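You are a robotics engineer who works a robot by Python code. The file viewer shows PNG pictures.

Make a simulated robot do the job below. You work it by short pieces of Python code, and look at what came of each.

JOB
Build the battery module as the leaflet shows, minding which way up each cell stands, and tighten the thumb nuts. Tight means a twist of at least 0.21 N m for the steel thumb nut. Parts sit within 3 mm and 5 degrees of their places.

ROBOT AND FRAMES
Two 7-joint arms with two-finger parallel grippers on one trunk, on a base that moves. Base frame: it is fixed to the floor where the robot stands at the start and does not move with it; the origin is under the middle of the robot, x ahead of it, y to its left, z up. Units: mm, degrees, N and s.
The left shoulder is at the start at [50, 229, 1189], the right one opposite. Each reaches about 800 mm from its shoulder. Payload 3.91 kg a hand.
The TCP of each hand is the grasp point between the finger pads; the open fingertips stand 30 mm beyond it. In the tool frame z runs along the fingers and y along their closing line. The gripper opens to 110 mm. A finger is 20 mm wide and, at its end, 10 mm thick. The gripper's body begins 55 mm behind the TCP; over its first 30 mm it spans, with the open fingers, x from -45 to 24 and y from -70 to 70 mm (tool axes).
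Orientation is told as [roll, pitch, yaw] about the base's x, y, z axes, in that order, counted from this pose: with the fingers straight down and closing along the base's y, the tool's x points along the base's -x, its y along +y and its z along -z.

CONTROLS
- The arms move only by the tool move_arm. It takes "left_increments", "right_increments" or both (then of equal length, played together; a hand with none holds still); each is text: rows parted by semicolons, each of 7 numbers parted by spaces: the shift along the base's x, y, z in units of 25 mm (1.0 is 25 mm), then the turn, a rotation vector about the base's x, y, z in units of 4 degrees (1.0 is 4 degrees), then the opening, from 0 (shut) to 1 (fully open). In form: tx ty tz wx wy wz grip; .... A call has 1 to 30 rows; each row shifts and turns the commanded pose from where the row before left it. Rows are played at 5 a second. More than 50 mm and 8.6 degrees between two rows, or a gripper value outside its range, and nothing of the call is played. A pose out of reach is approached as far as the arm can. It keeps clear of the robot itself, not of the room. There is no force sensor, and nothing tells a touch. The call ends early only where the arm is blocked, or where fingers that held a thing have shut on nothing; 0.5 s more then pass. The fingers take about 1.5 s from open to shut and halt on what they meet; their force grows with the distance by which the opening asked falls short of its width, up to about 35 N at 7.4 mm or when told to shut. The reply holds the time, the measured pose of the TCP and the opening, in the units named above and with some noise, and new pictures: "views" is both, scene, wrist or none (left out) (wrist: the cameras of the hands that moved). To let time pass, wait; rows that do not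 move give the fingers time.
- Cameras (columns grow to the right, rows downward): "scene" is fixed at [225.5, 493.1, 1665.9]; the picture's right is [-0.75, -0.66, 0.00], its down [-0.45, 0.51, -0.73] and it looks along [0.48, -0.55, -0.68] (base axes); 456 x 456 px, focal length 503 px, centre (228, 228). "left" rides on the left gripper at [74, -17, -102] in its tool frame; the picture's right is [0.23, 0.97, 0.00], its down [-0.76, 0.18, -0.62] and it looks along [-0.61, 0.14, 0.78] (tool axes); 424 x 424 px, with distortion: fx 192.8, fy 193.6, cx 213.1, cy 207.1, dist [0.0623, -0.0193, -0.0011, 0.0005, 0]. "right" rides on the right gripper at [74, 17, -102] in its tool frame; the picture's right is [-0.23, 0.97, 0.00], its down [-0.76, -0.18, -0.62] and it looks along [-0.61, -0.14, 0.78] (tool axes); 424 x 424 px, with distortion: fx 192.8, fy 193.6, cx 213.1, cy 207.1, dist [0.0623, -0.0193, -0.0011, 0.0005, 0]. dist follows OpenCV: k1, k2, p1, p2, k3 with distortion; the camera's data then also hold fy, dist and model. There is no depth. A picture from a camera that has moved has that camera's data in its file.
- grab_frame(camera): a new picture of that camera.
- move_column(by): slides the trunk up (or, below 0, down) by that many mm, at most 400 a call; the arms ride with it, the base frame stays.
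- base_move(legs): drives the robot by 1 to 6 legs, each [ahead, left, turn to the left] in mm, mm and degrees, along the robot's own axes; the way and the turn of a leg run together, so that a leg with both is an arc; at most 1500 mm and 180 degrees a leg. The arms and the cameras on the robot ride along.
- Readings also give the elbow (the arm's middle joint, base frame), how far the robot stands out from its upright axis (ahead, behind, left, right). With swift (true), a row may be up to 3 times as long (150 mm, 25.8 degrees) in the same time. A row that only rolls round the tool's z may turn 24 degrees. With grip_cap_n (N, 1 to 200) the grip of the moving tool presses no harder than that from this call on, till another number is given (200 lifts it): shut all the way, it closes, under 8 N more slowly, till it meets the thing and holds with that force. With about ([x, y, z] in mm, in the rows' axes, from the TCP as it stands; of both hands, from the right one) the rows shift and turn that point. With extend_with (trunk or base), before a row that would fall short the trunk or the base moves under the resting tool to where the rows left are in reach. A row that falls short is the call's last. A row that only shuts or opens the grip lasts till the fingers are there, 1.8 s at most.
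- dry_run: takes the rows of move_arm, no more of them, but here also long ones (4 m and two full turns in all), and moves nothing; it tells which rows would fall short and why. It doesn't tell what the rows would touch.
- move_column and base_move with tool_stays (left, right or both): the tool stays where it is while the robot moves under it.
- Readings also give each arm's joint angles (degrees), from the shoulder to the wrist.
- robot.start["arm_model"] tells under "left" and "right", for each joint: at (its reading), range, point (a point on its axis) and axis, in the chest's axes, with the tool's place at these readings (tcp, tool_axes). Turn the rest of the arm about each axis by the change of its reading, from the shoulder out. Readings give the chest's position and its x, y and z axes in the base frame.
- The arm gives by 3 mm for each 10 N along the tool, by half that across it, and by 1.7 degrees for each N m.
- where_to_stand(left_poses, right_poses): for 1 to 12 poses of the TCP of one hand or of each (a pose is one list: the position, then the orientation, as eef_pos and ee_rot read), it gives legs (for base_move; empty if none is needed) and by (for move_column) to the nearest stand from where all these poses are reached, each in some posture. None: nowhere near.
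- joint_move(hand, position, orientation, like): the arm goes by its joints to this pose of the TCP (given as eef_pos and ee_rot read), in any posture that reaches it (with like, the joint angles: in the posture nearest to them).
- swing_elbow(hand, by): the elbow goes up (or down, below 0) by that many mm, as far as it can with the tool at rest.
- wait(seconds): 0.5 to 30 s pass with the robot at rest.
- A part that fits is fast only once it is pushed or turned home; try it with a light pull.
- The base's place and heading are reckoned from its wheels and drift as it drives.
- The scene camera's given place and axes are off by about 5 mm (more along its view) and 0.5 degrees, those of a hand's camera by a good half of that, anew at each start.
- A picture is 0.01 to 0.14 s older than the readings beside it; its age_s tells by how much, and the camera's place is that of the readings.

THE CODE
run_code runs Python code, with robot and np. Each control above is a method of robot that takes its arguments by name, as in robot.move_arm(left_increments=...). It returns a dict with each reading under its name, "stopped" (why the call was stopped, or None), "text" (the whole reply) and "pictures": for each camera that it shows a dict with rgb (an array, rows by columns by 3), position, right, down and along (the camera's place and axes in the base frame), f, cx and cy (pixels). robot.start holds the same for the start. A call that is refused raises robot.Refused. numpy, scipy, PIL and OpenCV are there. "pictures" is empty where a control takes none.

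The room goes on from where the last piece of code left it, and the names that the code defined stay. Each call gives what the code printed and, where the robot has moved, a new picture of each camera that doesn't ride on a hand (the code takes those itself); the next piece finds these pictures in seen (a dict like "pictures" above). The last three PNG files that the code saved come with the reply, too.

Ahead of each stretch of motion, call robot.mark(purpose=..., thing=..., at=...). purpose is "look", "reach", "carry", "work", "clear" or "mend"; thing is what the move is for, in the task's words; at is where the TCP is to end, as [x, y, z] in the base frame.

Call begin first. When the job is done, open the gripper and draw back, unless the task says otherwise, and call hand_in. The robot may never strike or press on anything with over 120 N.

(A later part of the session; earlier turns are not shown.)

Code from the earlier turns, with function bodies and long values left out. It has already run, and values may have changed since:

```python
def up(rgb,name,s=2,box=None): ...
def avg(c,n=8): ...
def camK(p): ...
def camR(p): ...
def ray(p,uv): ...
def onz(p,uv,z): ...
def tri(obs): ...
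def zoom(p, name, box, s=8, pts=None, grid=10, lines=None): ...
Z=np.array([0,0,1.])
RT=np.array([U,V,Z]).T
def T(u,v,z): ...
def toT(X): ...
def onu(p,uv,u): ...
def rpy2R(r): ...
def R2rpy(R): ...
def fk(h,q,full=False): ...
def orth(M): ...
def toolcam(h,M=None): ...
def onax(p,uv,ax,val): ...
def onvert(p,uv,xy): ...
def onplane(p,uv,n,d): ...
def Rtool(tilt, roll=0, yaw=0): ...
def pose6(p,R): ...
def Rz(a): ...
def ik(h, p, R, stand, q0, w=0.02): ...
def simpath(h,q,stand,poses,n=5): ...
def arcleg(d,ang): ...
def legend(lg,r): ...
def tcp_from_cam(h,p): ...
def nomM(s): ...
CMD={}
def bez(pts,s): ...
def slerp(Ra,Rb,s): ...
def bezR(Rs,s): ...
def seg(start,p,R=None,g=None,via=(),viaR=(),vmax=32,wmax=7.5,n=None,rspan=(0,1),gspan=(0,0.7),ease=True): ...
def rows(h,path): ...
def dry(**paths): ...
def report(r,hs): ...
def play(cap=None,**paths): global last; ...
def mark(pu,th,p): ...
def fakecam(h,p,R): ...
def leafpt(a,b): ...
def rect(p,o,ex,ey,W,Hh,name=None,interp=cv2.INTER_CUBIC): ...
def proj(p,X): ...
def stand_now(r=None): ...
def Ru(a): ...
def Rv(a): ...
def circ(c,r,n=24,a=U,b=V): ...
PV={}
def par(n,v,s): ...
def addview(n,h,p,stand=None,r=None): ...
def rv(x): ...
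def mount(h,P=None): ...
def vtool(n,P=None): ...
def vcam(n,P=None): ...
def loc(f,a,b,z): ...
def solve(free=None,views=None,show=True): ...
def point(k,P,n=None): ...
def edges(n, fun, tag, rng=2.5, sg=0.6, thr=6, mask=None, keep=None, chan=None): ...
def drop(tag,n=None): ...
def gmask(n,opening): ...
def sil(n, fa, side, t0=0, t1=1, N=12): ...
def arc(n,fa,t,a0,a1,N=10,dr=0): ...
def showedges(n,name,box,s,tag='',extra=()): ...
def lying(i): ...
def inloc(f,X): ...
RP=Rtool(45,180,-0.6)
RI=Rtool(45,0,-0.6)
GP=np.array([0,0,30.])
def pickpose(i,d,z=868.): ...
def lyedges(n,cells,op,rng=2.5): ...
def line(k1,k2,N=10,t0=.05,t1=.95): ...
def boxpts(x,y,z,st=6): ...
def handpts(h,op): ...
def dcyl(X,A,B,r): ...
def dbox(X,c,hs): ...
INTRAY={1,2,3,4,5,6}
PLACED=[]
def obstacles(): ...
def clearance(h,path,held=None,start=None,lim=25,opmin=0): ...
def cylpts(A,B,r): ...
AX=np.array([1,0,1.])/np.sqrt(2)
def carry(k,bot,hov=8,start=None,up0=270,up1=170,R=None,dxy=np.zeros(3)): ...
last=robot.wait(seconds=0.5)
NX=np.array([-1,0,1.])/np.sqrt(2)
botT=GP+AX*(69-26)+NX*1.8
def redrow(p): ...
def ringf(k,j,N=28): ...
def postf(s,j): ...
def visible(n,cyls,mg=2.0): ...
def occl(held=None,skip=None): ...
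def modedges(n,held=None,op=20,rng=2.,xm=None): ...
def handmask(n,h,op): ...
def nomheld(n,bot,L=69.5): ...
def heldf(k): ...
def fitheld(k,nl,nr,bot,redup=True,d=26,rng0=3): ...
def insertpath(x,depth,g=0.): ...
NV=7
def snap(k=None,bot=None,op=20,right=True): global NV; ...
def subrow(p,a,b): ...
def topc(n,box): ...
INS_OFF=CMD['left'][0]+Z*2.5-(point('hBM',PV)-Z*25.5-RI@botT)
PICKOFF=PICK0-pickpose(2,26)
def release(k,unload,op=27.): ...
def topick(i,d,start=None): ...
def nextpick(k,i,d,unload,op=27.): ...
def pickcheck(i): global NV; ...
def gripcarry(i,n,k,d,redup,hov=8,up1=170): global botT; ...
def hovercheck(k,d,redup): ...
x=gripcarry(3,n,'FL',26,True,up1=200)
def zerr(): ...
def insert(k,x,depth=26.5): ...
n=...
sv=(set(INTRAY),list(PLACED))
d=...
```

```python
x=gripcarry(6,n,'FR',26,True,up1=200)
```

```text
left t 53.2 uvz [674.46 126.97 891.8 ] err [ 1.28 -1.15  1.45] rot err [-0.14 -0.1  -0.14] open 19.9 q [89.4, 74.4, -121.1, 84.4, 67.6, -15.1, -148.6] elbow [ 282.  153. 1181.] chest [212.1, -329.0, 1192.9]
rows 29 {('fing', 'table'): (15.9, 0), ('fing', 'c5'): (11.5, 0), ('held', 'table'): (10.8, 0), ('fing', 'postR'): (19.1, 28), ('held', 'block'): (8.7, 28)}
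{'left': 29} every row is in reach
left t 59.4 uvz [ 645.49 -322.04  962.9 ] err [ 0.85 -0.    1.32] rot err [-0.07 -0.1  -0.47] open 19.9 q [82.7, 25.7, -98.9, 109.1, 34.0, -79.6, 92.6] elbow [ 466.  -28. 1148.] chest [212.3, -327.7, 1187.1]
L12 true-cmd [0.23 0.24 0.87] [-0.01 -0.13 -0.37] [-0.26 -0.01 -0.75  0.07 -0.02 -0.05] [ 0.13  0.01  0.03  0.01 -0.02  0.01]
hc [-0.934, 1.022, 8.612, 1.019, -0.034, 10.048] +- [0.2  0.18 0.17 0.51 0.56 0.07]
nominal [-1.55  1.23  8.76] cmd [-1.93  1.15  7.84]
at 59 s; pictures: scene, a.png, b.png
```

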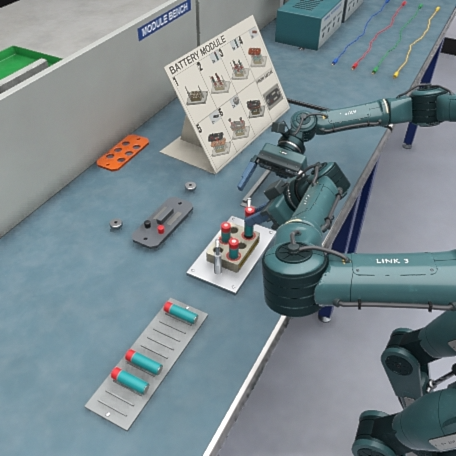

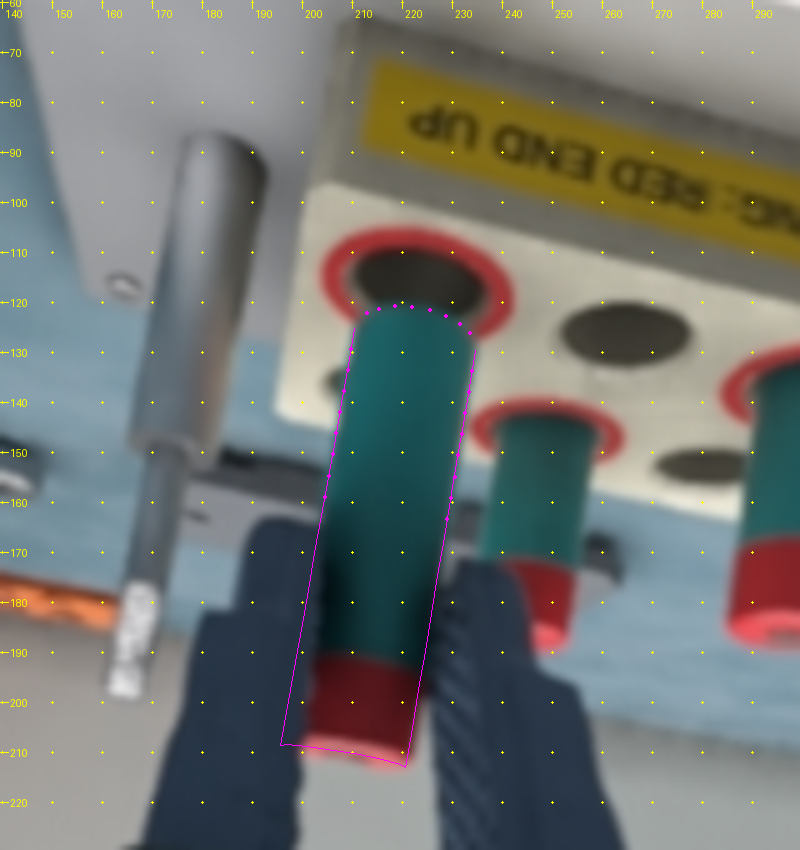

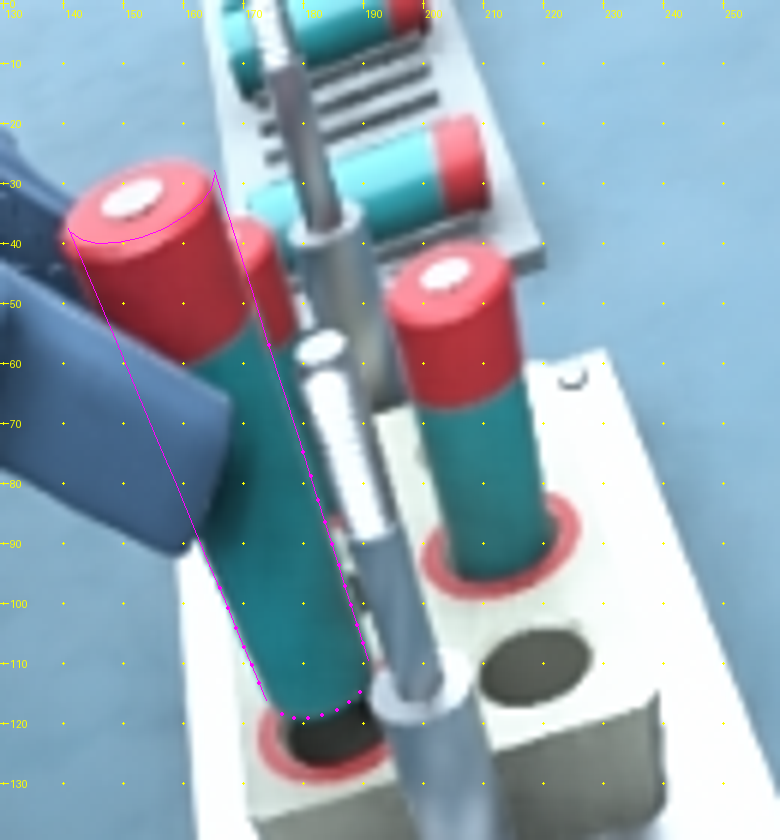

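```python
def pickcheck(i):
    global NV
    n='L%d'%NV; NV+=1; addview(n,'left',avg('left',12),None,last); m=gmask(n,35)
    for rg in (2.5,1.5):
        drop('ly',n); drop('tray',n); lyedges(n,sorted(INTRAY),35,rg); vis=visible(n,[lying(j)(PV) for j in INTRAY],3)
        for a_,b_,N in (('tFL','tFR',24),('tBL','tBR',24),('tFL','tBL',8),('tFR','tBR',8)): edges(n,line(a_,b_,N),'tray',rg,mask=m,keep=vis)
        solve(['n'+n],[n],show=False)
    a,b=vtool(n); print(n,'tip-cell end',inloc(PV['tray'],a+b@GP)-[*PV['c%d'%i],0],PV['n'+n])
    showedges(n,'a.png',(60,40,380,260),3,''); zoom(avg('right',3),'b.png',(130,0,280,170),4,grid=0)
    return n
x[3]=0.3
d=insert('FR',x)
PICKOFF=PICKOFF+T(0,.5,0)
if d<2.2: n=nextpick('FR',5,16,0.8)
```

```text
rows 8 {}
left t 61.3 uvz [ 646.06 -323.52  927.8 ] err [ 0.54 -0.46  1.33] rot err [-0.  -0.2 -0.4] open 19.9 q [79.4, 24.5, -101.6, 106.3, 29.6, -77.1, 94.7] elbow [ 467.  -33. 1134.] chest [212.5, -328.4, 1188.6]
give 0.01
rows 3 {('fing', 'FR'): (2.9, 0)}
rows 26 {('fing', 'c4'): (4.4, 25), ('fing', 'c5'): (5.8, 25), ('fing', 'table'): (9.7, 25)}
left t 63.0 uvz [ 632.72 -323.35  974.1 ] err [ 1.2  -0.3   0.83] rot err [-0.14  0.2  -0.14] open 26.7 q [84.0, 25.9, -98.8, 111.9, 35.4, -81.6, 93.9] elbow [ 467.  -25. 1155.] chest [213.0, -328.4, 1189.0]
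{'left': 26} every row is in reach
left t 68.7 uvz [665.62  84.36 891.  ] err [ 2.7  -1.98  0.99] rot err [-0.07 -0.1  -0.47] open 33.7 q [91.6, 74.9, -122.8, 93.3, 47.5, -19.9, -127.6] elbow [ 282.  155. 1182.] chest [211.8, -328.9, 1188.9]
L13 tip-cell end [ 16.24  -0.28 869.3 ] [-0.44  0.28 -0.38  0.09  0.02  0.07]
at 69 s; pictures: scene, a.png, b.png
```

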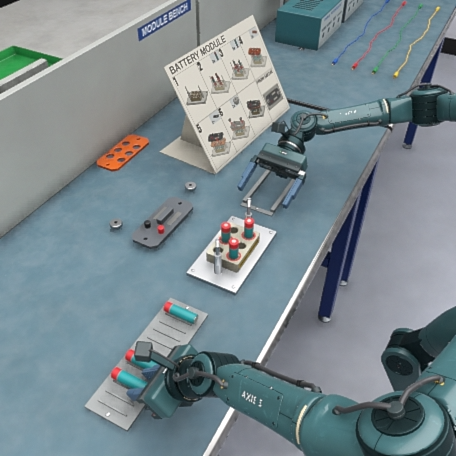

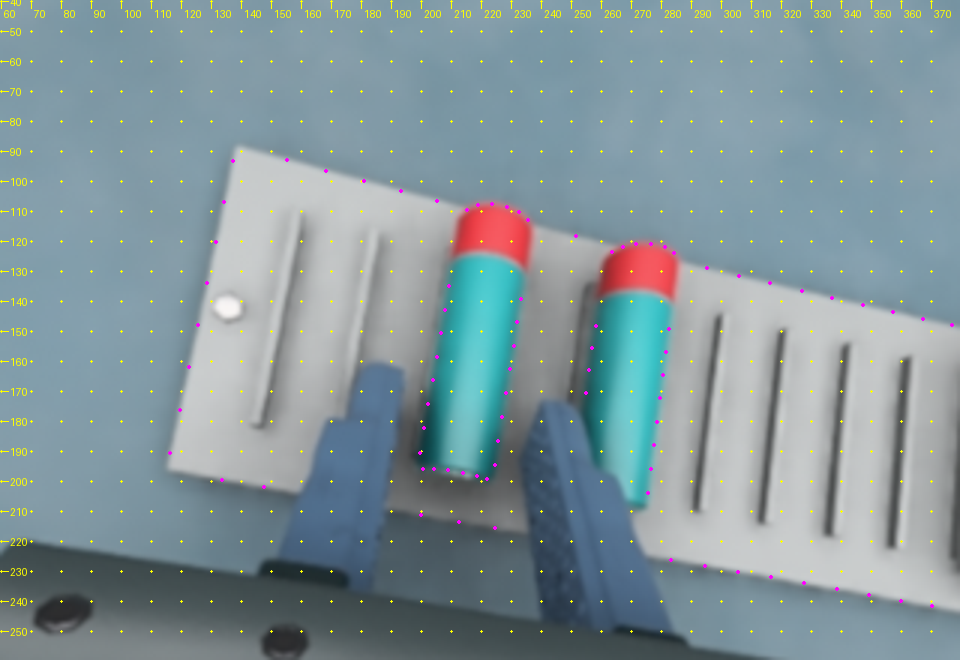

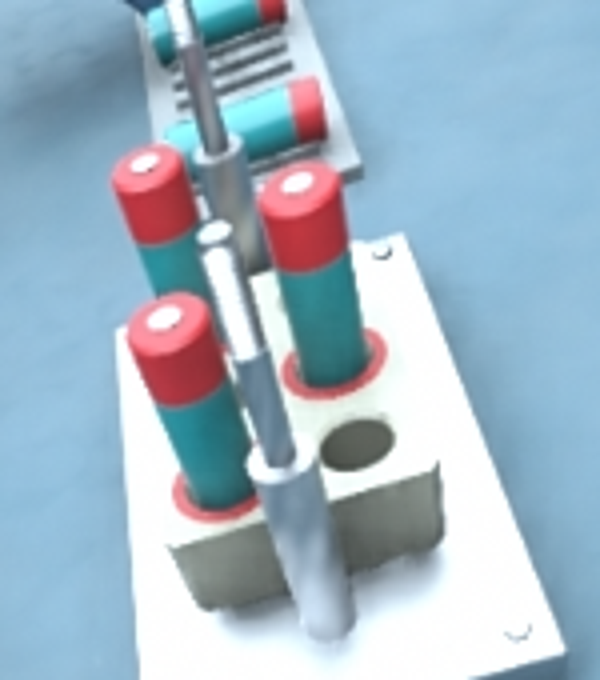

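```python
def carry(k,bot,hov=8,start=None,up0=230,up1=170,R=None,dxy=np.zeros(3)):
    s0=start or CMD['left']; R=RI if R is None else R; p=point('h'+k,PV)+Z*hov-R@bot+dxy
    return seg(s0,p,R,via=[s0[0]+Z*up0,p+Z*up1,p+Z*90],viaR=[Rtool(45,90)],rspan=(.06,.72),wmax=8.5,vmax=25)
bt=GP+AX*(69.3-16)+NX*1.8; INTRAY.discard(5); pc=carry('BL',bt,8,dxy=INS_OFF,up1=160)
clearance('left',pc[2:],cylpts(bt-AX*69,bt,10.2),start=pc[1],opmin=20,lim=22) if False else clearance('left',[[a,b,0.] for a,b,_ in pc[2:]],cylpts(bt-AX*69,bt,10.2),start=pc[1],opmin=20,lim=22)
INS_OFF=T(-1.7,1.0,-0.2)
if len(pc)<=30: x=gripcarry(5,n,'BL',16,False,up1=160)
```

```text
rows 26 {('held', 'postL'): (13.9, 22), ('held', 'FL'): (15.8, 23), ('fing', 'postL'): (8.4, 25), ('held', 'BM'): (16.7, 25), ('held', 'block'): (8.7, 25), ('fing', 'BM'): (13.6, 25), ('fing', 'FL'): (20.2, 25)}
left t 69.4 uvz [663.21  85.87 890.9 ] err [ 0.29 -0.59  0.14] rot err [-0.07 -0.1  -0.47] open 19.7 q [91.8, 75.0, -122.9, 93.4, 47.8, -20.0, -127.9] elbow [ 282.  152. 1179.] chest [211.9, -328.9, 1188.9]
rows 28 {('fing', 'table'): (16.7, 0), ('fing', 'c4'): (11.6, 0), ('held', 'table'): (11.6, 0), ('held', 'postL'): (13.9, 24), ('held', 'BM'): (16.3, 27), ('held', 'FL'): (15.7, 25), ('fing', 'postL'): (8.2, 27), ('fing', 'BM'): (13.2, 27), ('held', 'block'): (8.7, 27)}
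{'left': 28} every row is in reach
left t 75.4 uvz [ 686.53 -251.24  972.4 ] err [ 2.5  -1.01  1.15] rot err [ 0.   0.1 -0.3] open 19.7 q [82.9, 36.8, -96.2, 107.2, 36.4, -70.9, 82.3] elbow [ 441.   25. 1154.] chest [212.2, -328.7, 1187.4]
L14 true-cmd [ 1.45 -0.11  0.75] [ 0.02  0.07 -0.29] [-1.4   0.4  -0.87  0.03  0.01  0.01] [ 0.08  0.16  0.22  0.02 -0.01 -0.02]
hc [-0.583, 0.244, 8.526, 0.163, 0.339, 10.078] +- [0.59 0.44 2.   0.89 0.78 0.09]
nominal [-0.34  0.8   8.53] cmd [-1.7  1.   7.8]
at 75 s; pictures: scene, a.png, b.png
```

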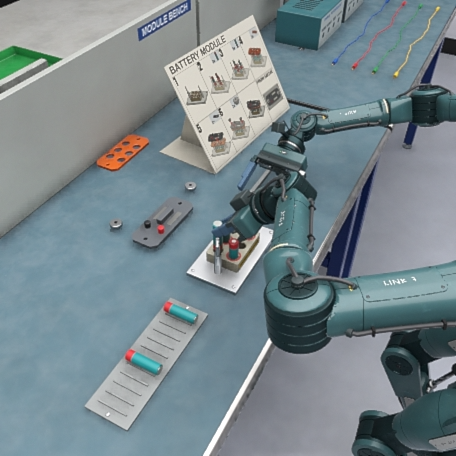

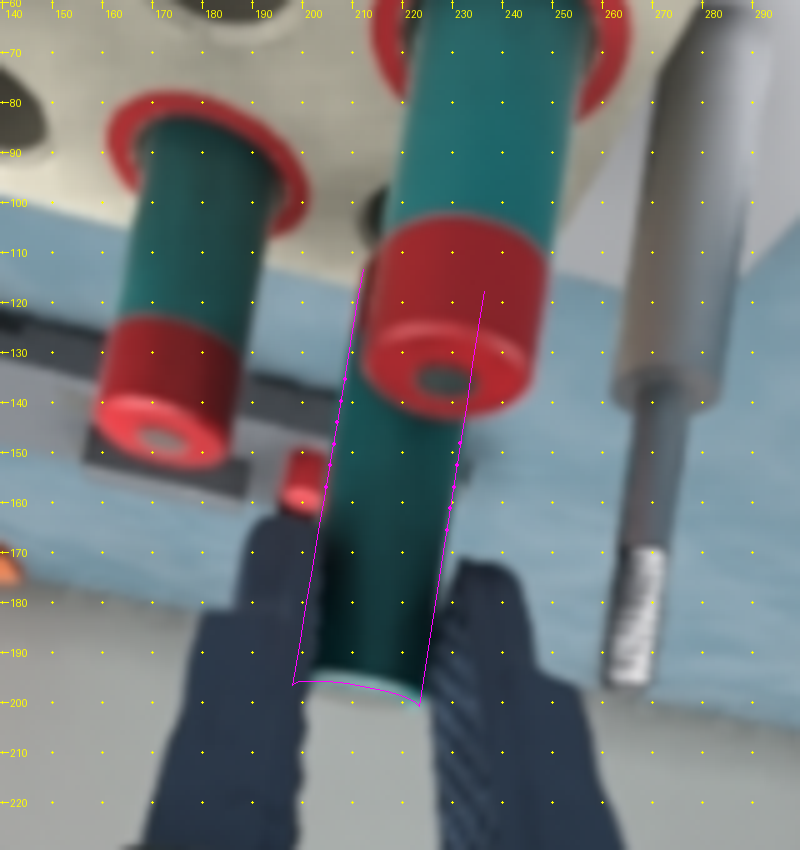

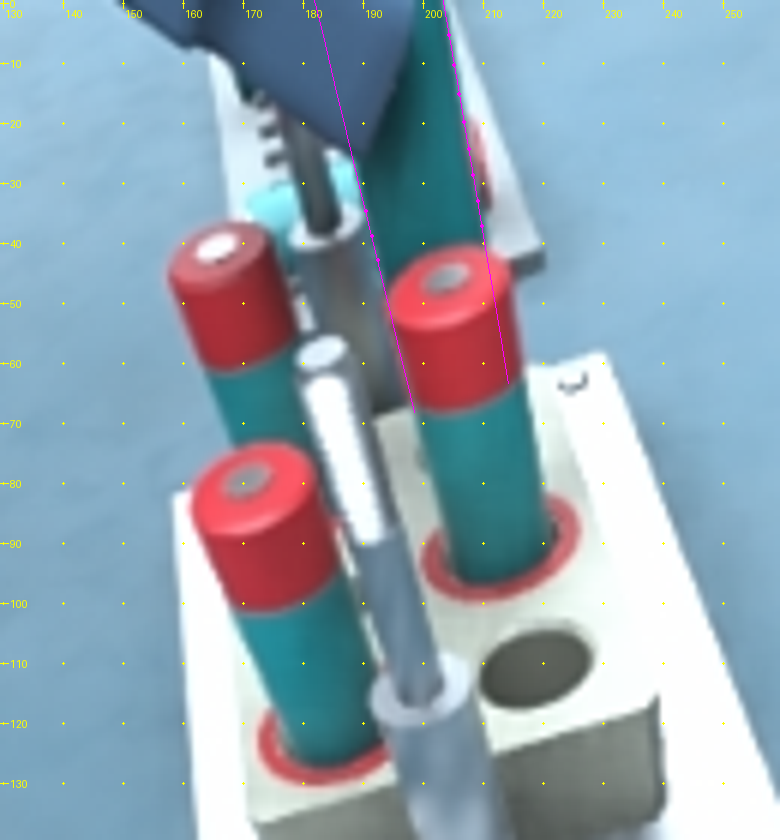

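```python
d=insert('BL',x,24.7)
PICKOFF=PICKOFF+T(0,0,.4)
if d<1.8: n=nextpick('BL',4,16,0.0,op=25.5)
```

```text
rows 8 {('fing', 'postL'): (5.6, 7), ('fing', 'BM'): (5.9, 7), ('fing', 'FL'): (0.8, 7)}
left t 77.3 uvz [ 685.59 -251.73  939.4 ] err [ 1.   -1.19  1.38] rot err [ 0.   0.1 -0.3] open 19.7 q [78.9, 36.0, -97.3, 105.1, 31.9, -68.7, 83.9] elbow [ 442.   23. 1134.] chest [212.1, -328.7, 1187.4]
give 0.23
rows 3 {('fing', 'postL'): (2.8, 0), ('fing', 'BM'): (3.1, 0), ('fing', 'FL'): (3.4, 0), ('fing', 'BL'): (1.6, 0)}
rows 26 {('fing', 'postL'): (8.5, 0), ('fing', 'c4'): (5.8, 25), ('fing', 'table'): (10.1, 25)}
left t 79.0 uvz [ 671.39 -250.85  986.9 ] err [ 0.81 -0.31  2.88] rot err [ 0.   0.1 -0.3] open 25.8 q [83.8, 38.1, -95.5, 111.1, 37.1, -73.5, 83.0] elbow [ 435.   32. 1158.] chest [212.6, -328.0, 1188.0]
{'left': 26} every row is in reach
left t 84.5 uvz [662.92  42.92 892.  ] err [ 0.52 -1.54  1.59] rot err [ 0.07 -0.2  -0.13] open 33.5 q [90.5, 72.6, -121.6, 98.9, 36.0, -25.9, -113.9] elbow [ 292.  147. 1182.] chest [212.5, -328.0, 1188.4]
L15 tip-cell end [ 15.96   0.11 870.05] [-0.01  0.87 -0.4   0.05 -0.02  0.08]
at 85 s; pictures: scene, a.png, b.png
```

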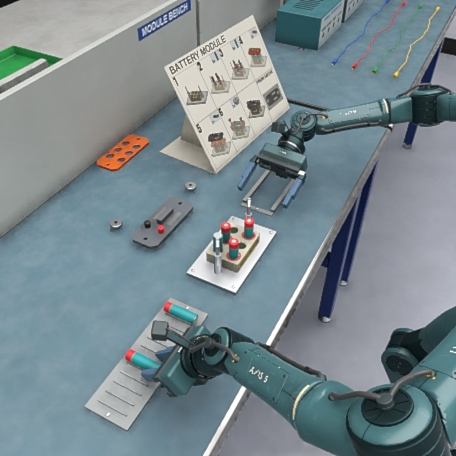

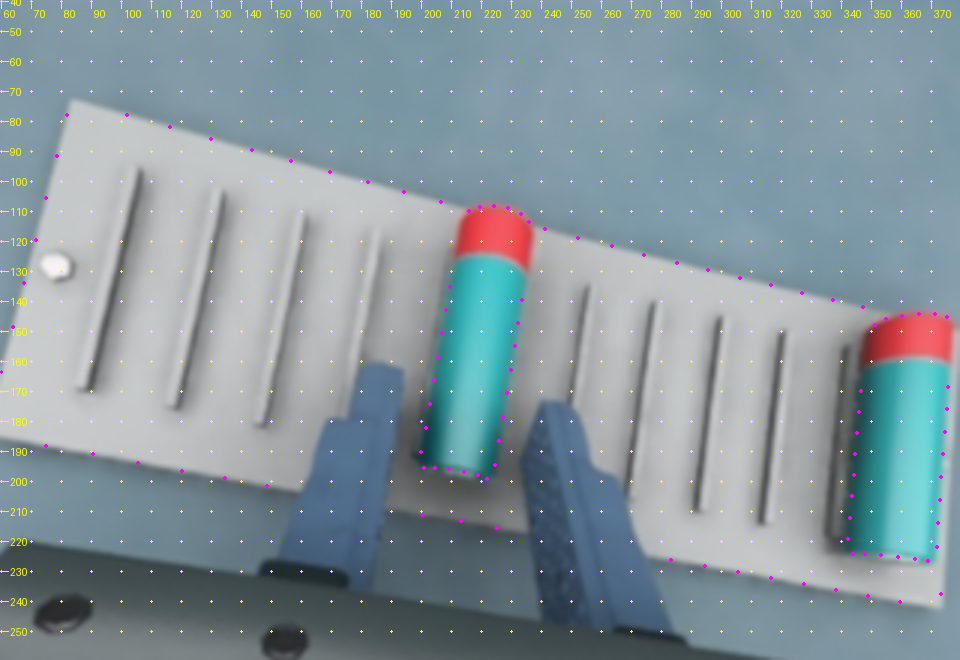

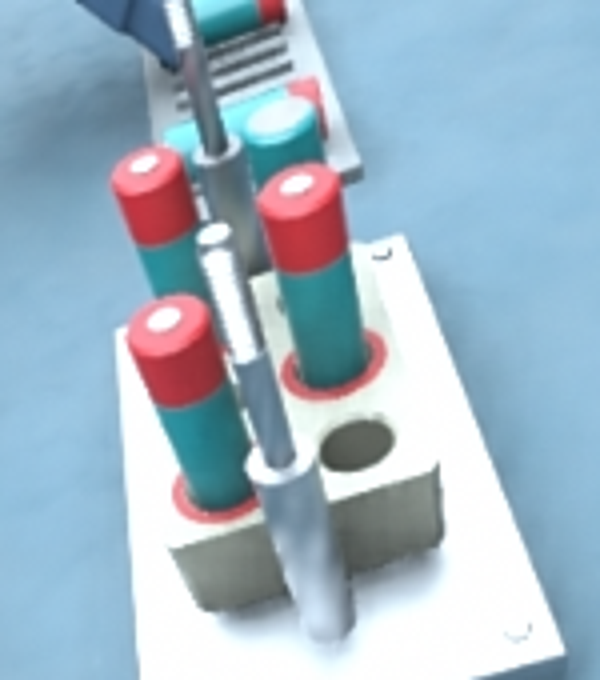

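```python
INS_OFF=T(-1.3,0.2,-0.2)
x=gripcarry(4,n,'BR',16,False,up1=170)
```

```text
left t 85.3 uvz [663.02  42.89 892.2 ] err [ 0.62 -1.31  1.78] rot err [ 0.07 -0.2  -0.13] open 19.9 q [90.6, 72.7, -121.5, 99.0, 36.0, -25.9, -114.0] elbow [ 292.  147. 1182.] chest [212.5, -328.0, 1188.4]
rows 28 {('fing', 'table'): (16.4, 0), ('held', 'table'): (11.3, 0), ('held', 'BM'): (13.7, 25), ('held', 'FR'): (16.1, 25), ('fing', 'postR'): (9.0, 27), ('fing', 'BM'): (12.7, 27), ('held', 'block'): (8.7, 27)}
{'left': 28} every row is in reach
left t 91.3 uvz [ 685.82 -324.67  972.6 ] err [ 2.17 -1.26  1.08] rot err [ 0.07  0.1  -0.23] open 19.9 q [79.1, 24.1, -91.9, 100.5, 34.3, -77.7, 83.6] elbow [ 469.  -38. 1135.] chest [212.7, -328.5, 1189.8]
L16 true-cmd [ 1.37 -0.59  1.12] [ 0.12  0.08 -0.18] [-0.37  0.39 -0.59  0.08 -0.01 -0.01] [-0.02  0.1   0.11  0.01 -0.01 -0.01]
hc [0.68, -0.06, 8.375, -0.485, -0.567, 10.134] +- [0.25 0.38 0.23 0.36 0.67 0.08]
nominal [-0.03 -0.3   8.89] cmd [-1.3  0.2  7.8]
at 91 s; pictures: scene, a.png, b.png
```

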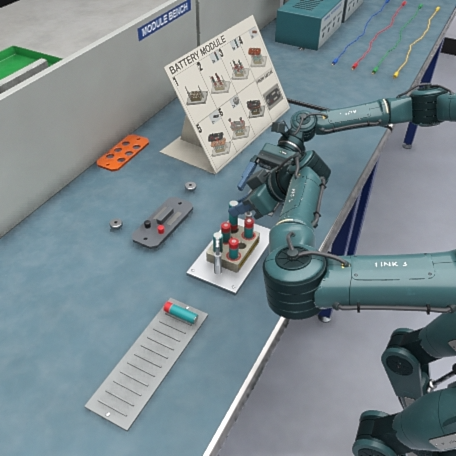

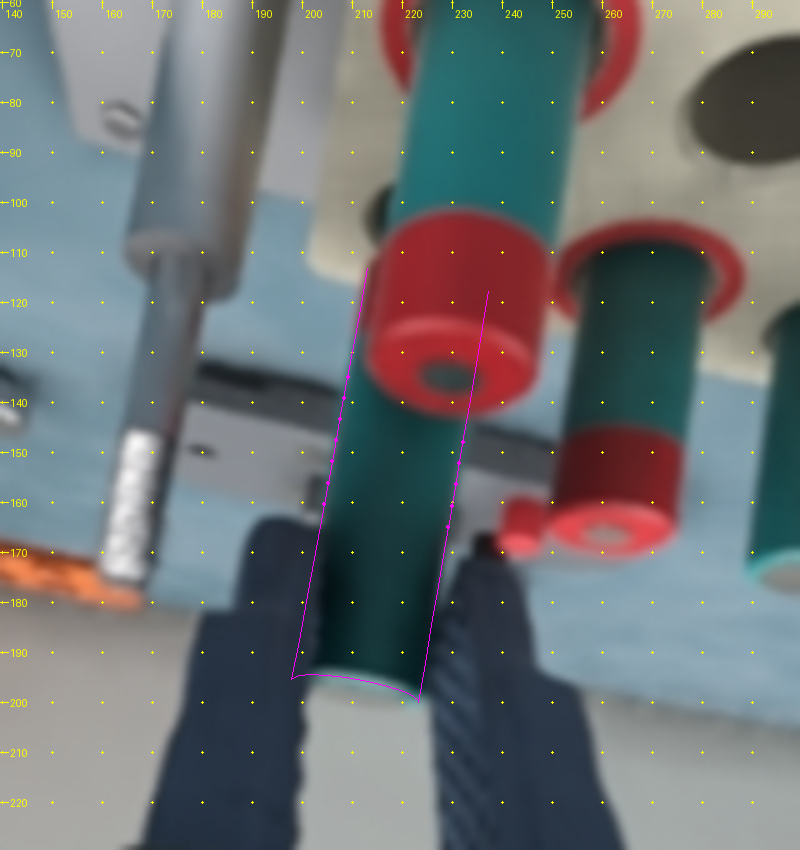

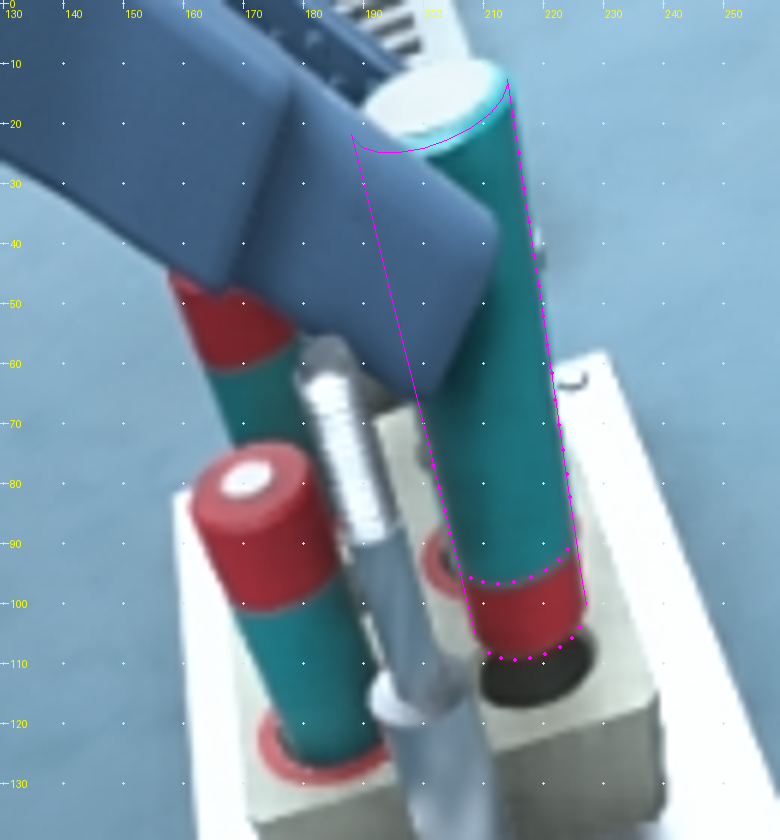

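```python
d=insert('BR',x,24.5)
if d<1.8: n=nextpick('BR',1,18,0.0,op=25.5)
```

```text
rows 8 {('fing', 'postR'): (6.5, 3), ('fing', 'BM'): (4.8, 6), ('fing', 'FR'): (0.7, 7)}
left t 93.4 uvz [ 683.49 -324.1   939.6 ] err [ 0.44 -0.85  0.95] rot err [ 0.14  0.1  -0.26] open 19.9 q [76.6, 23.7, -94.7, 98.8, 31.0, -74.8, 85.8] elbow [ 465.  -38. 1120.] chest [212.7, -328.6, 1189.6]
give -0.13
rows 3 {('fing', 'postR'): (3.7, 0), ('fing', 'BM'): (2.1, 0), ('fing', 'FR'): (3.8, 0), ('fing', 'BR'): (1.9, 0)}
rows 26 {('fing', 'postR'): (10.6, 0), ('fing', 'c1'): (5.8, 25), ('fing', 'table'): (10.1, 25)}
left t 94.9 uvz [ 669.28 -324.54  987.4 ] err [ 0.23 -1.29  2.75] rot err [ 0.14  0.1  -0.26] open 25.7 q [80.0, 25.1, -91.1, 104.7, 35.3, -80.8, 84.5] elbow [ 467.  -28. 1138.] chest [212.6, -328.6, 1189.6]
{'left': 26} every row is in reach
left t 100.5 uvz [664.7  -82.37 892.5 ] err [ 1.58 -1.23  2.09] rot err [0.14 0.2  0.34] open 33.5 q [90.0, 58.4, -121.8, 108.3, 24.5, -43.8, -91.4] elbow [ 363.  109. 1180.] chest [212.6, -328.5, 1189.8]
L17 tip-cell end [ 18.55  -0.33 870.79] [-0.31 -0.08 -0.28 -0.    0.01 -0.04]
at 101 s; pictures: scene, a.png, b.png
```

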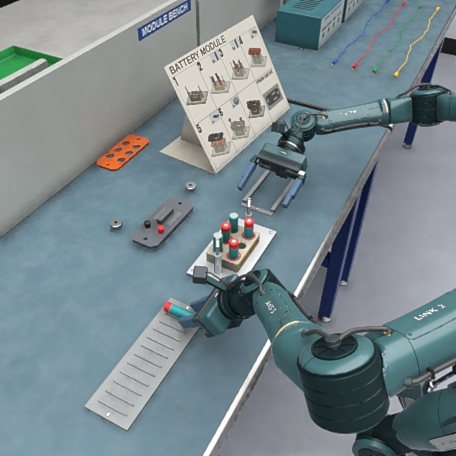

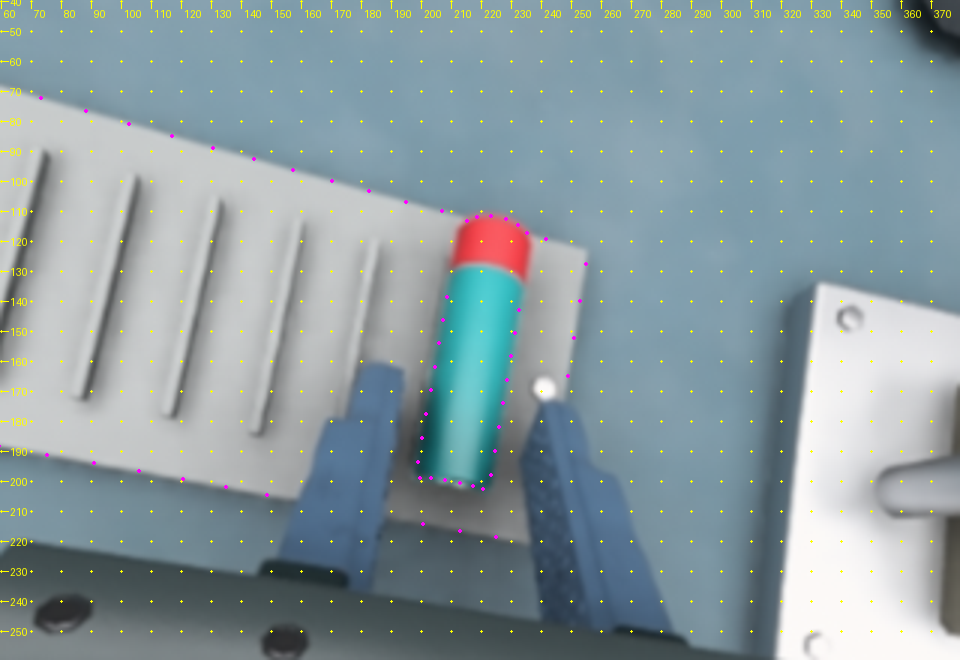

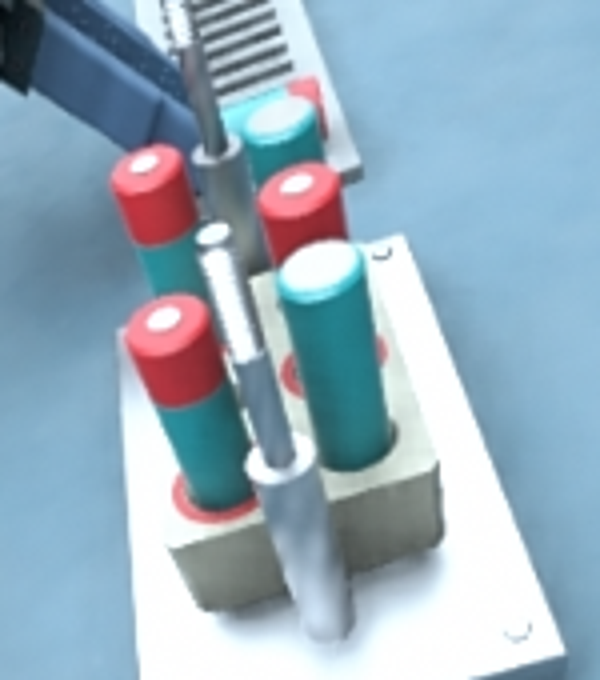

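```python
INS_OFF=T(-1.3,0.6,-0.2)
x=gripcarry(1,n,'FM',18,False,up1=160)
```

```text
left t 101.5 uvz [664.29 -81.96 892.2 ] err [ 1.17 -1.    2.53] rot err [ 0.07 -0.    0.37] open 19.5 q [90.0, 58.6, -121.8, 108.3, 24.3, -43.7, -91.4] elbow [ 360.  111. 1179.] chest [212.6, -328.6, 1189.8]
rows 28 {('fing', 'table'): (15.6, 0), ('held', 'table'): (10.5, 0), ('held', 'FL'): (14.0, 25), ('held', 'BM'): (18.9, 27), ('held', 'FR'): (15.9, 26), ('fing', 'FL'): (10.5, 27), ('fing', 'FR'): (11.3, 27), ('held', 'block'): (8.7, 27)}
{'left': 28} every row is in reach
left t 107.4 uvz [ 645.84 -286.82  969.5 ] err [ 0.18 -0.42  0.57] rot err [-0.07  0.   -0.57] open 19.5 q [74.3, 32.9, -88.3, 112.8, 30.5, -81.6, 83.3] elbow [ 443.   11. 1114.] chest [211.2, -327.6, 1189.9]
L18 true-cmd [0.45 0.25 0.86] [ 0.05 -0.   -0.44] [-0.49  0.19 -0.03  0.05 -0.    0.03] [ 0.07  0.1   0.13  0.01 -0.01 -0.03]
hc [0.224, 0.653, 7.238, -0.557, 0.048, 10.041] +- [0.48 0.34 0.22 0.61 0.69 0.1 ]
nominal [-0.85  0.73  8.66] cmd [-1.3  0.6  7.8]
at 107 s; pictures: scene, a.png, b.png
```

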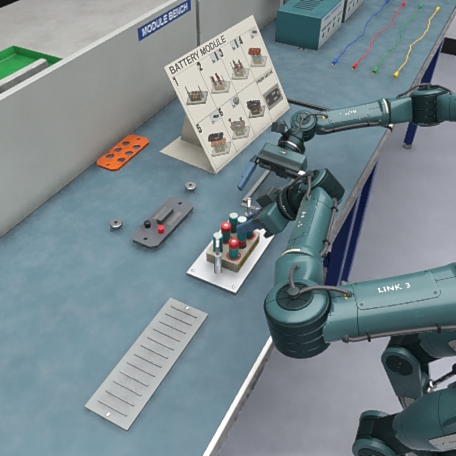

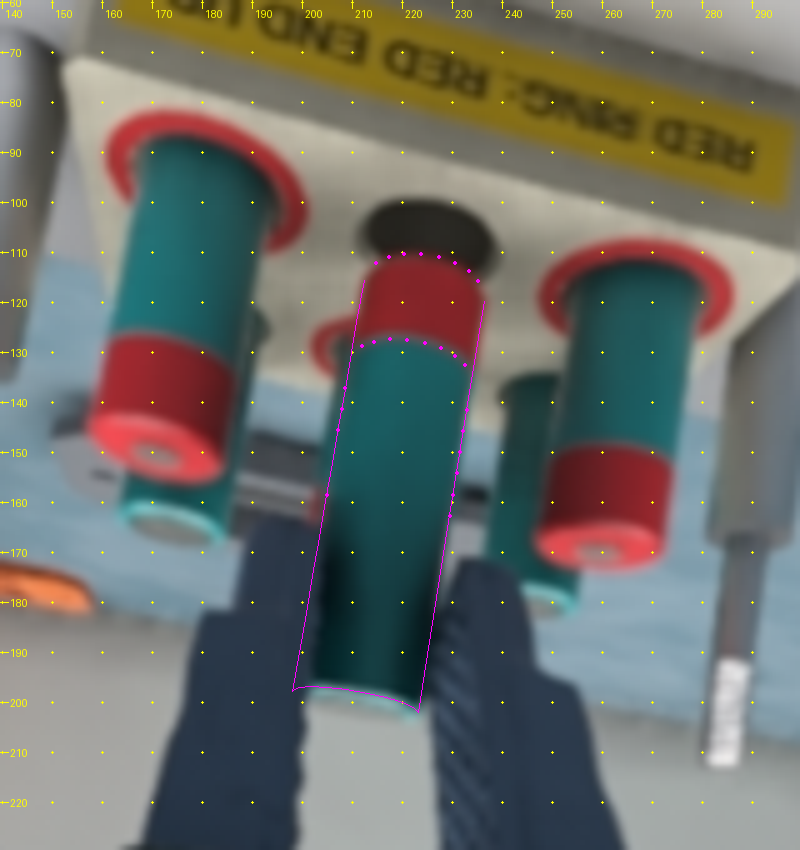

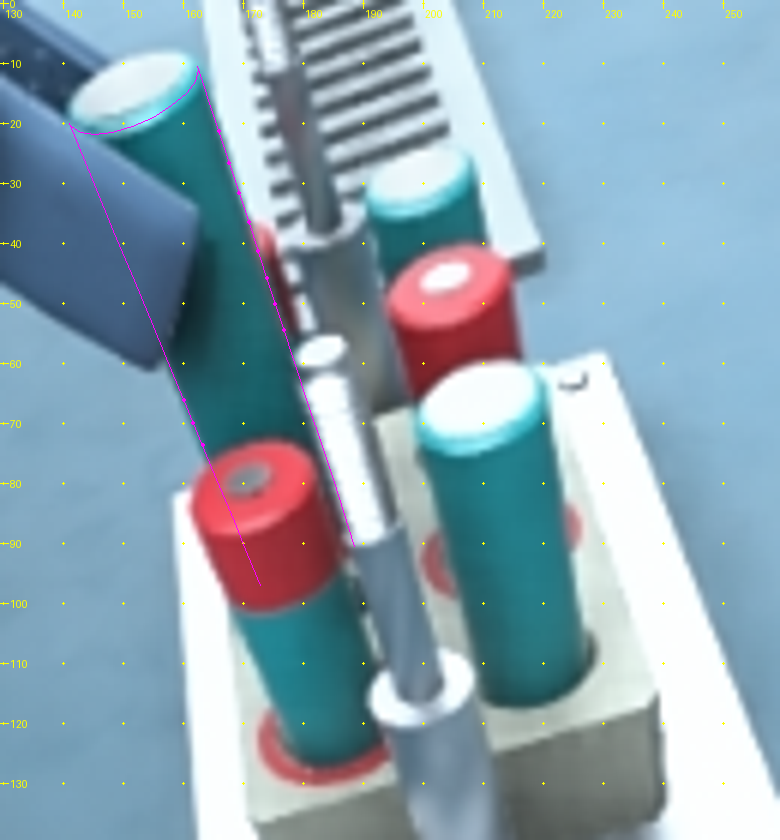

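```python
d=insert('FM',x,25.0)
if d<2.2:
    rl=release('FM',max(0,min(d,1)),25.); PLACED.append('FM')
    p0=rl[1][0]; rl=rl[:3]+[[p0+T(-9,0,26),RI,25.],[p0+T(-14,0,52),RI,25.],[p0+T(-17,0,78),RI,25.],[p0+T(-18,0,92),RI,25.]]
    mark('clear','cell',rl[-1][0]); play(left=rl)
    nl,nr=snap(None,None,25)
    tops=[circ(point('h'+k,PV)+Z*43.3,10) for k in PLACED]
    showedges(nl,'a.png',(0,0,424,270),3,'mod',extra=tops); showedges(nr,'b.png',(130,0,280,170),6,'mod',extra=tops)
S7=avg('scene',6)
```

```text
rows 8 {('fing', 'FL'): (5.3, 7), ('fing', 'FR'): (5.1, 4)}
left t 109.3 uvz [ 647.3  -287.59  939.5 ] err [ 1.77 -0.52  2.8 ] rot err [0.07 0.1  0.07] open 19.5 q [71.6, 32.0, -91.0, 110.5, 26.6, -79.3, 85.6] elbow [ 441.    1. 1105.] chest [211.2, -327.6, 1190.0]
give 2.24
at 109 s; pictures: scene
```

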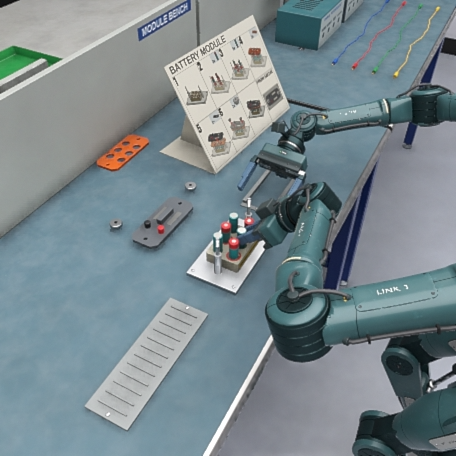

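```python
nl,nr=snap('FM',botT)
tops=[circ(point('h'+k,PV)+Z*43.3,10) for k in PLACED+['FM']]
showedges(nl,'a.png',(100,80,340,260),4,'mod',extra=tops); showedges(nr,'b.png',(130,0,280,170),6,'mod',extra=tops)
```

```text
L19 true-cmd [ 1.14 -0.11  0.92] [0.09 0.17 0.11] [-0.3   0.25 -1.66  0.03  0.09  0.01] [ 0.04  0.06  0.09  0.01 -0.01 -0.02]
at 109 s; pictures: a.png, b.png
```

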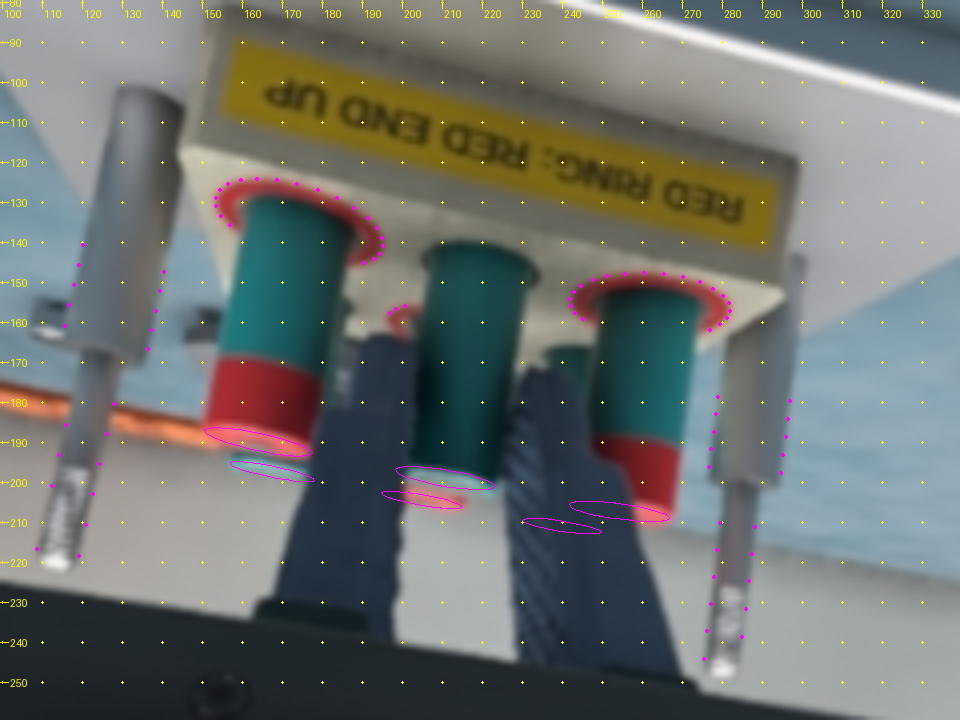

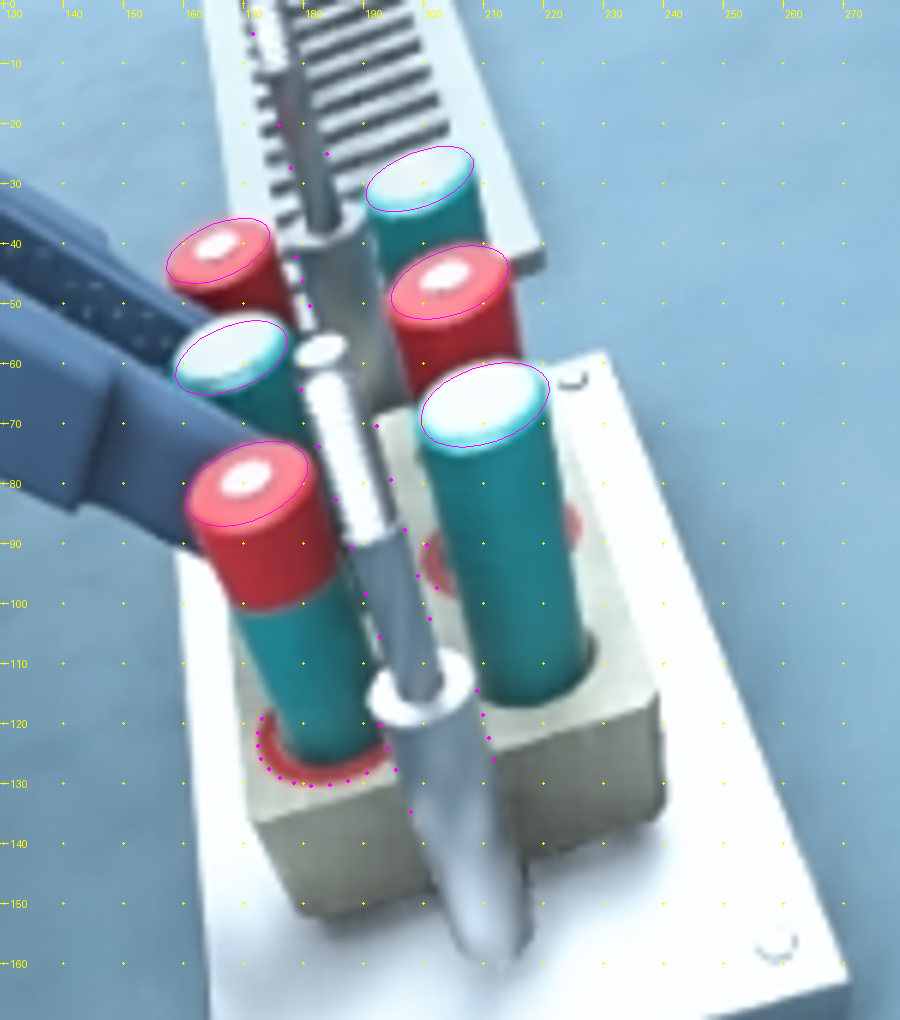

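```python
ZT=PV['plate'][2]-10
cs=vcam('S0')
for k,uv in {'L':(107.4,164.2),'R':(137.8,138.4),'FL':(120.6,159.4),'FM':(128.5,152.7),'FR':(136.2,146.2),'BL':(109.6,155.5),'BM':(117.6,149.1),'BR':(125.5,142.6)}.items(): print(k,toT(onz(cs,uv,ZT+6)))
print('wall',toT(onz(cs,(0,237),ZT)),toT(onz(cs,(92,164),ZT)),toT(onz(cs,(177,98),ZT)))
bl=onz(cs,(215.4,173),ZT); br=onz(cs,(289.5,108),ZT); e=(br-bl)/np.linalg.norm(br-bl)
tlf=onplane(cs,(163.5,66.8),e,bl@e); trf=onplane(cs,(252.6,14.7),e,br@e); LEAF=np.array([tlf,trf,br,bl]); LB=onz(cs,(159,151),ZT)
print('leaf',toT(LEAF),toT(LB),toT(onz(cs,(180.5,138.5),ZT)),'edge',toT(onz(cs,(214,455),ZT)),toT(onz(cs,(391,129),ZT)))
print({k:PV[k] for k in PV if k[0]=='x'})
qL=np.array(last['left_joint angles']); qR=np.array(last['right_joint angles'])
RH=Rtool(45,180,-28)
for stB in [(318,-655,-20,1190),(318,-655,-20,1120)]:
    print(stB); q=qR.copy(); s0=np.array(stand_now())
    for t in np.linspace(0.2,1,5): q,e,el=ik('right',CMD['right'][0],CMD['right'][1],s0+(np.array(stB)-s0)*t,q)
    print(' right',np.round(q),e,np.round(el))
    q=simpath('left',qL,s0,[('up',T(640,-270,1060),RI)],2)
    a,b=fk('left',q); print(' after drive',toT(T(stB[0],stB[1],stB[3])+RT@Rz(stB[2])@a))
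    for roll in (90,270):
        simpath('left',q,stB,[('',T(950,-480,1030),Rtool(45,90,-24)),('hook',T(1150,-500,861)-RH@GP,RH),('drag',T(1010,-385,861)-RH@GP,RH),('regrasp',T(1005,-385,884),Rtool(0,roll)),('mod',T(689,-287,1010),Rtool(0,roll)),('seat',T(689,-287,950),Rtool(0,roll)),('lid',T(880,-297,900),Rtool(0,roll)),('nutL',T(975,-238,890),Rtool(0,roll)),('postR',T(689,-360,990),Rtool(0,roll))],3)
```

```text
L [1144.69 -426.81  859.02]
R [1145.11 -571.08  859.02]
FL [1126.31 -461.87  859.02]
FM [1126.08 -498.57  859.02]
FR [1125.77 -535.45  859.02]
BL [1164.72 -462.95  859.02]
BM [1164.   -498.95  859.02]
BR [1163.81 -536.45  859.02]
wall [1194.33  -85.16  853.02] [1188.8  -414.27  853.02] [1176.42 -838.27  853.02]
leaf [[1017.79 -551.35 1114.32]
 [ 971.77 -965.72 1115.01]
 [ 823.17 -949.54  853.02]
 [ 868.3  -535.07  853.02]] [1060.13 -552.48  853.02] [1039.68 -636.1   853.02] edge [513.04 125.19 853.02] [ 503.68 -975.07  853.02]
{'xlidL': array([ 883.01, -225.72,  867.44]), 'xlidR': array([ 878.75, -369.22,  867.96]), 'xnutL': array([ 975.43, -238.07,  869.16]), 'xnutR': array([ 892.72, -443.75,  867.76]), 'xscR': array([ 700.85, -105.5 ,  859.6 ]), 'xscL': array([703.5 , 150.42, 860.29])}
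(318, -655, -20, 1190)
 right [  68.  -12. -103.   78.  -72.   16.  -41.] 0.012526084125051204 [ 574. -905. 1074.]
   up [ 83.  36. -82. 118.  43. -88.  79.] 0.0 0.0 [ 442.   24. 1162.]
 after drive [ 833.88 -732.98 1060.  ]
   hook [  78.   43. -106.   48.   90.  -19. -172.] 25.4 25.4 [ 730. -351. 1134.]
   drag [  98.   72. -135.   84.   90.   -8. -172.] 4.9 13.4 [ 645. -221. 1192.]
   regrasp [  89.   47. -119.   45.  111.  -69.  -75.] 0.0 0.0 [ 727. -332. 1176.]
   mod [106. 118. -98. 129.  88. -99. -58.] 0.0 0.0 [ 426. -149. 1152.]
   seat [ 103.  118. -109.  128.   80.  -88.  -59.] 0.0 0.0 [ 422. -149. 1154.]
   lid [  97.   80. -117.   85.   93.  -70.  -65.] 0.0 0.0 [ 614. -198. 1190.]
   nutL [  86.   61. -112.   41.  109.  -71.  -92.] 0.0 0.0 [ 690. -269. 1169.]
   postR [ 98. 108. -99. 136.  87. -91. -41.] 0.0 0.0 [ 476. -148. 1176.]
   hook [  78.   43. -106.   48.   90.  -19. -172.] 25.4 25.4 [ 730. -351. 1134.]
   drag [  98.   72. -135.   84.   90.   -8. -172.] 4.9 13.4 [ 645. -221. 1192.]
   regrasp [ 104.   54. -147.   89.   54.  -36. -172.] 135.3 135.3 [ 704. -291. 1221.]
   mod [ 141.   88. -147.  144.   79. -108. -172.] 152.1 152.1 [ 574. -175. 1196.]
   seat [ 119.   88. -147.  144.   56.  -95. -172.] 142.8 149.9 [ 576. -176. 1187.]
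   lid [ 109.   73. -147.  109.   46.  -56. -172.] 143.3 143.8 [ 637. -215. 1207.]
   nutL [  97.   73. -147.   78.   27.  -12. -172.] 160.7 160.7 [ 642. -218. 1186.]
   postR [ 136.   80. -147.  144.   78.  -93. -172.] 105.2 157.6 [ 601. -191. 1224.]
(318, -655, -20, 1120)
 right [  80.  -11. -102.   85.  -74.   15.  -27.] 0.018573892576633902 [ 591. -913. 1065.]
   up [ 83.  36. -82. 118.  43. -88.  79.] 0.0 0.0 [ 442.   24. 1162.]
 after drive [ 833.88 -732.98  990.  ]
   hook [  86.   47. -105.   55.   90.  -27. -172.] 21.0 21.0 [ 727. -333. 1097.]
   drag [ 118.   76. -144.   90.   90.  -19. -172.] 6.2 11.0 [ 622. -204. 1146.]
   regrasp [ 104.   47. -133.   51.  120.  -72.  -75.] 0.0 0.0 [ 723. -327. 1159.]
   mod [ 117.  114.  -91.  127.   96. -115.  -56.] 0.0 0.0 [ 454. -150. 1071.]
   seat [ 114.  118. -101.  129.   88. -105.  -58.] 0.0 0.0 [ 431. -151. 1065.]
   lid [ 105.   83. -113.   88.   92.  -83.  -65.] 0.0 0.0 [ 602. -190. 1128.]
   nutL [  96.   64. -111.   46.  103.  -80.  -89.] 0.0 0.0 [ 679. -254. 1127.]
   postR [ 111.  106.  -93.  135.   98. -106.  -40.] 0.0 0.0 [ 490. -151. 1096.]
   hook [  86.   47. -105.   55.   90.  -27. -172.] 21.0 21.0 [ 727. -333. 1097.]
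   drag [ 118.   76. -144.   90.   90.  -19. -172.] 6.2 11.0 [ 622. -204. 1146.]
   regrasp [ 115.   56. -147.   95.   59.  -46. -172.] 150.9 150.9 [ 692. -282. 1182.]
   mod [ 164.   89. -147.  144.   98. -115. -172.] 154.1 154.2 [ 569. -173. 1133.]
   seat [  5. 147. -49. 129. -44.  37. -85.] 0.1 153.3 [ 498. -284. 1372.]
   lid [-35. 133. -14.  88. -37.  47. -85.] 0.0 0.0 [ 648. -288. 1281.]
   nutL [ -64.  131.    5.   46.  -26.   65. -102.] 0.0 0.0 [ 704. -305. 1192.]
   postR [ 11. 147. -33. 135. -48.  48. -66.] 0.0 0.0 [ 473. -278. 1372.]
at 109 s; pictures: none, as the robot has not moved
```

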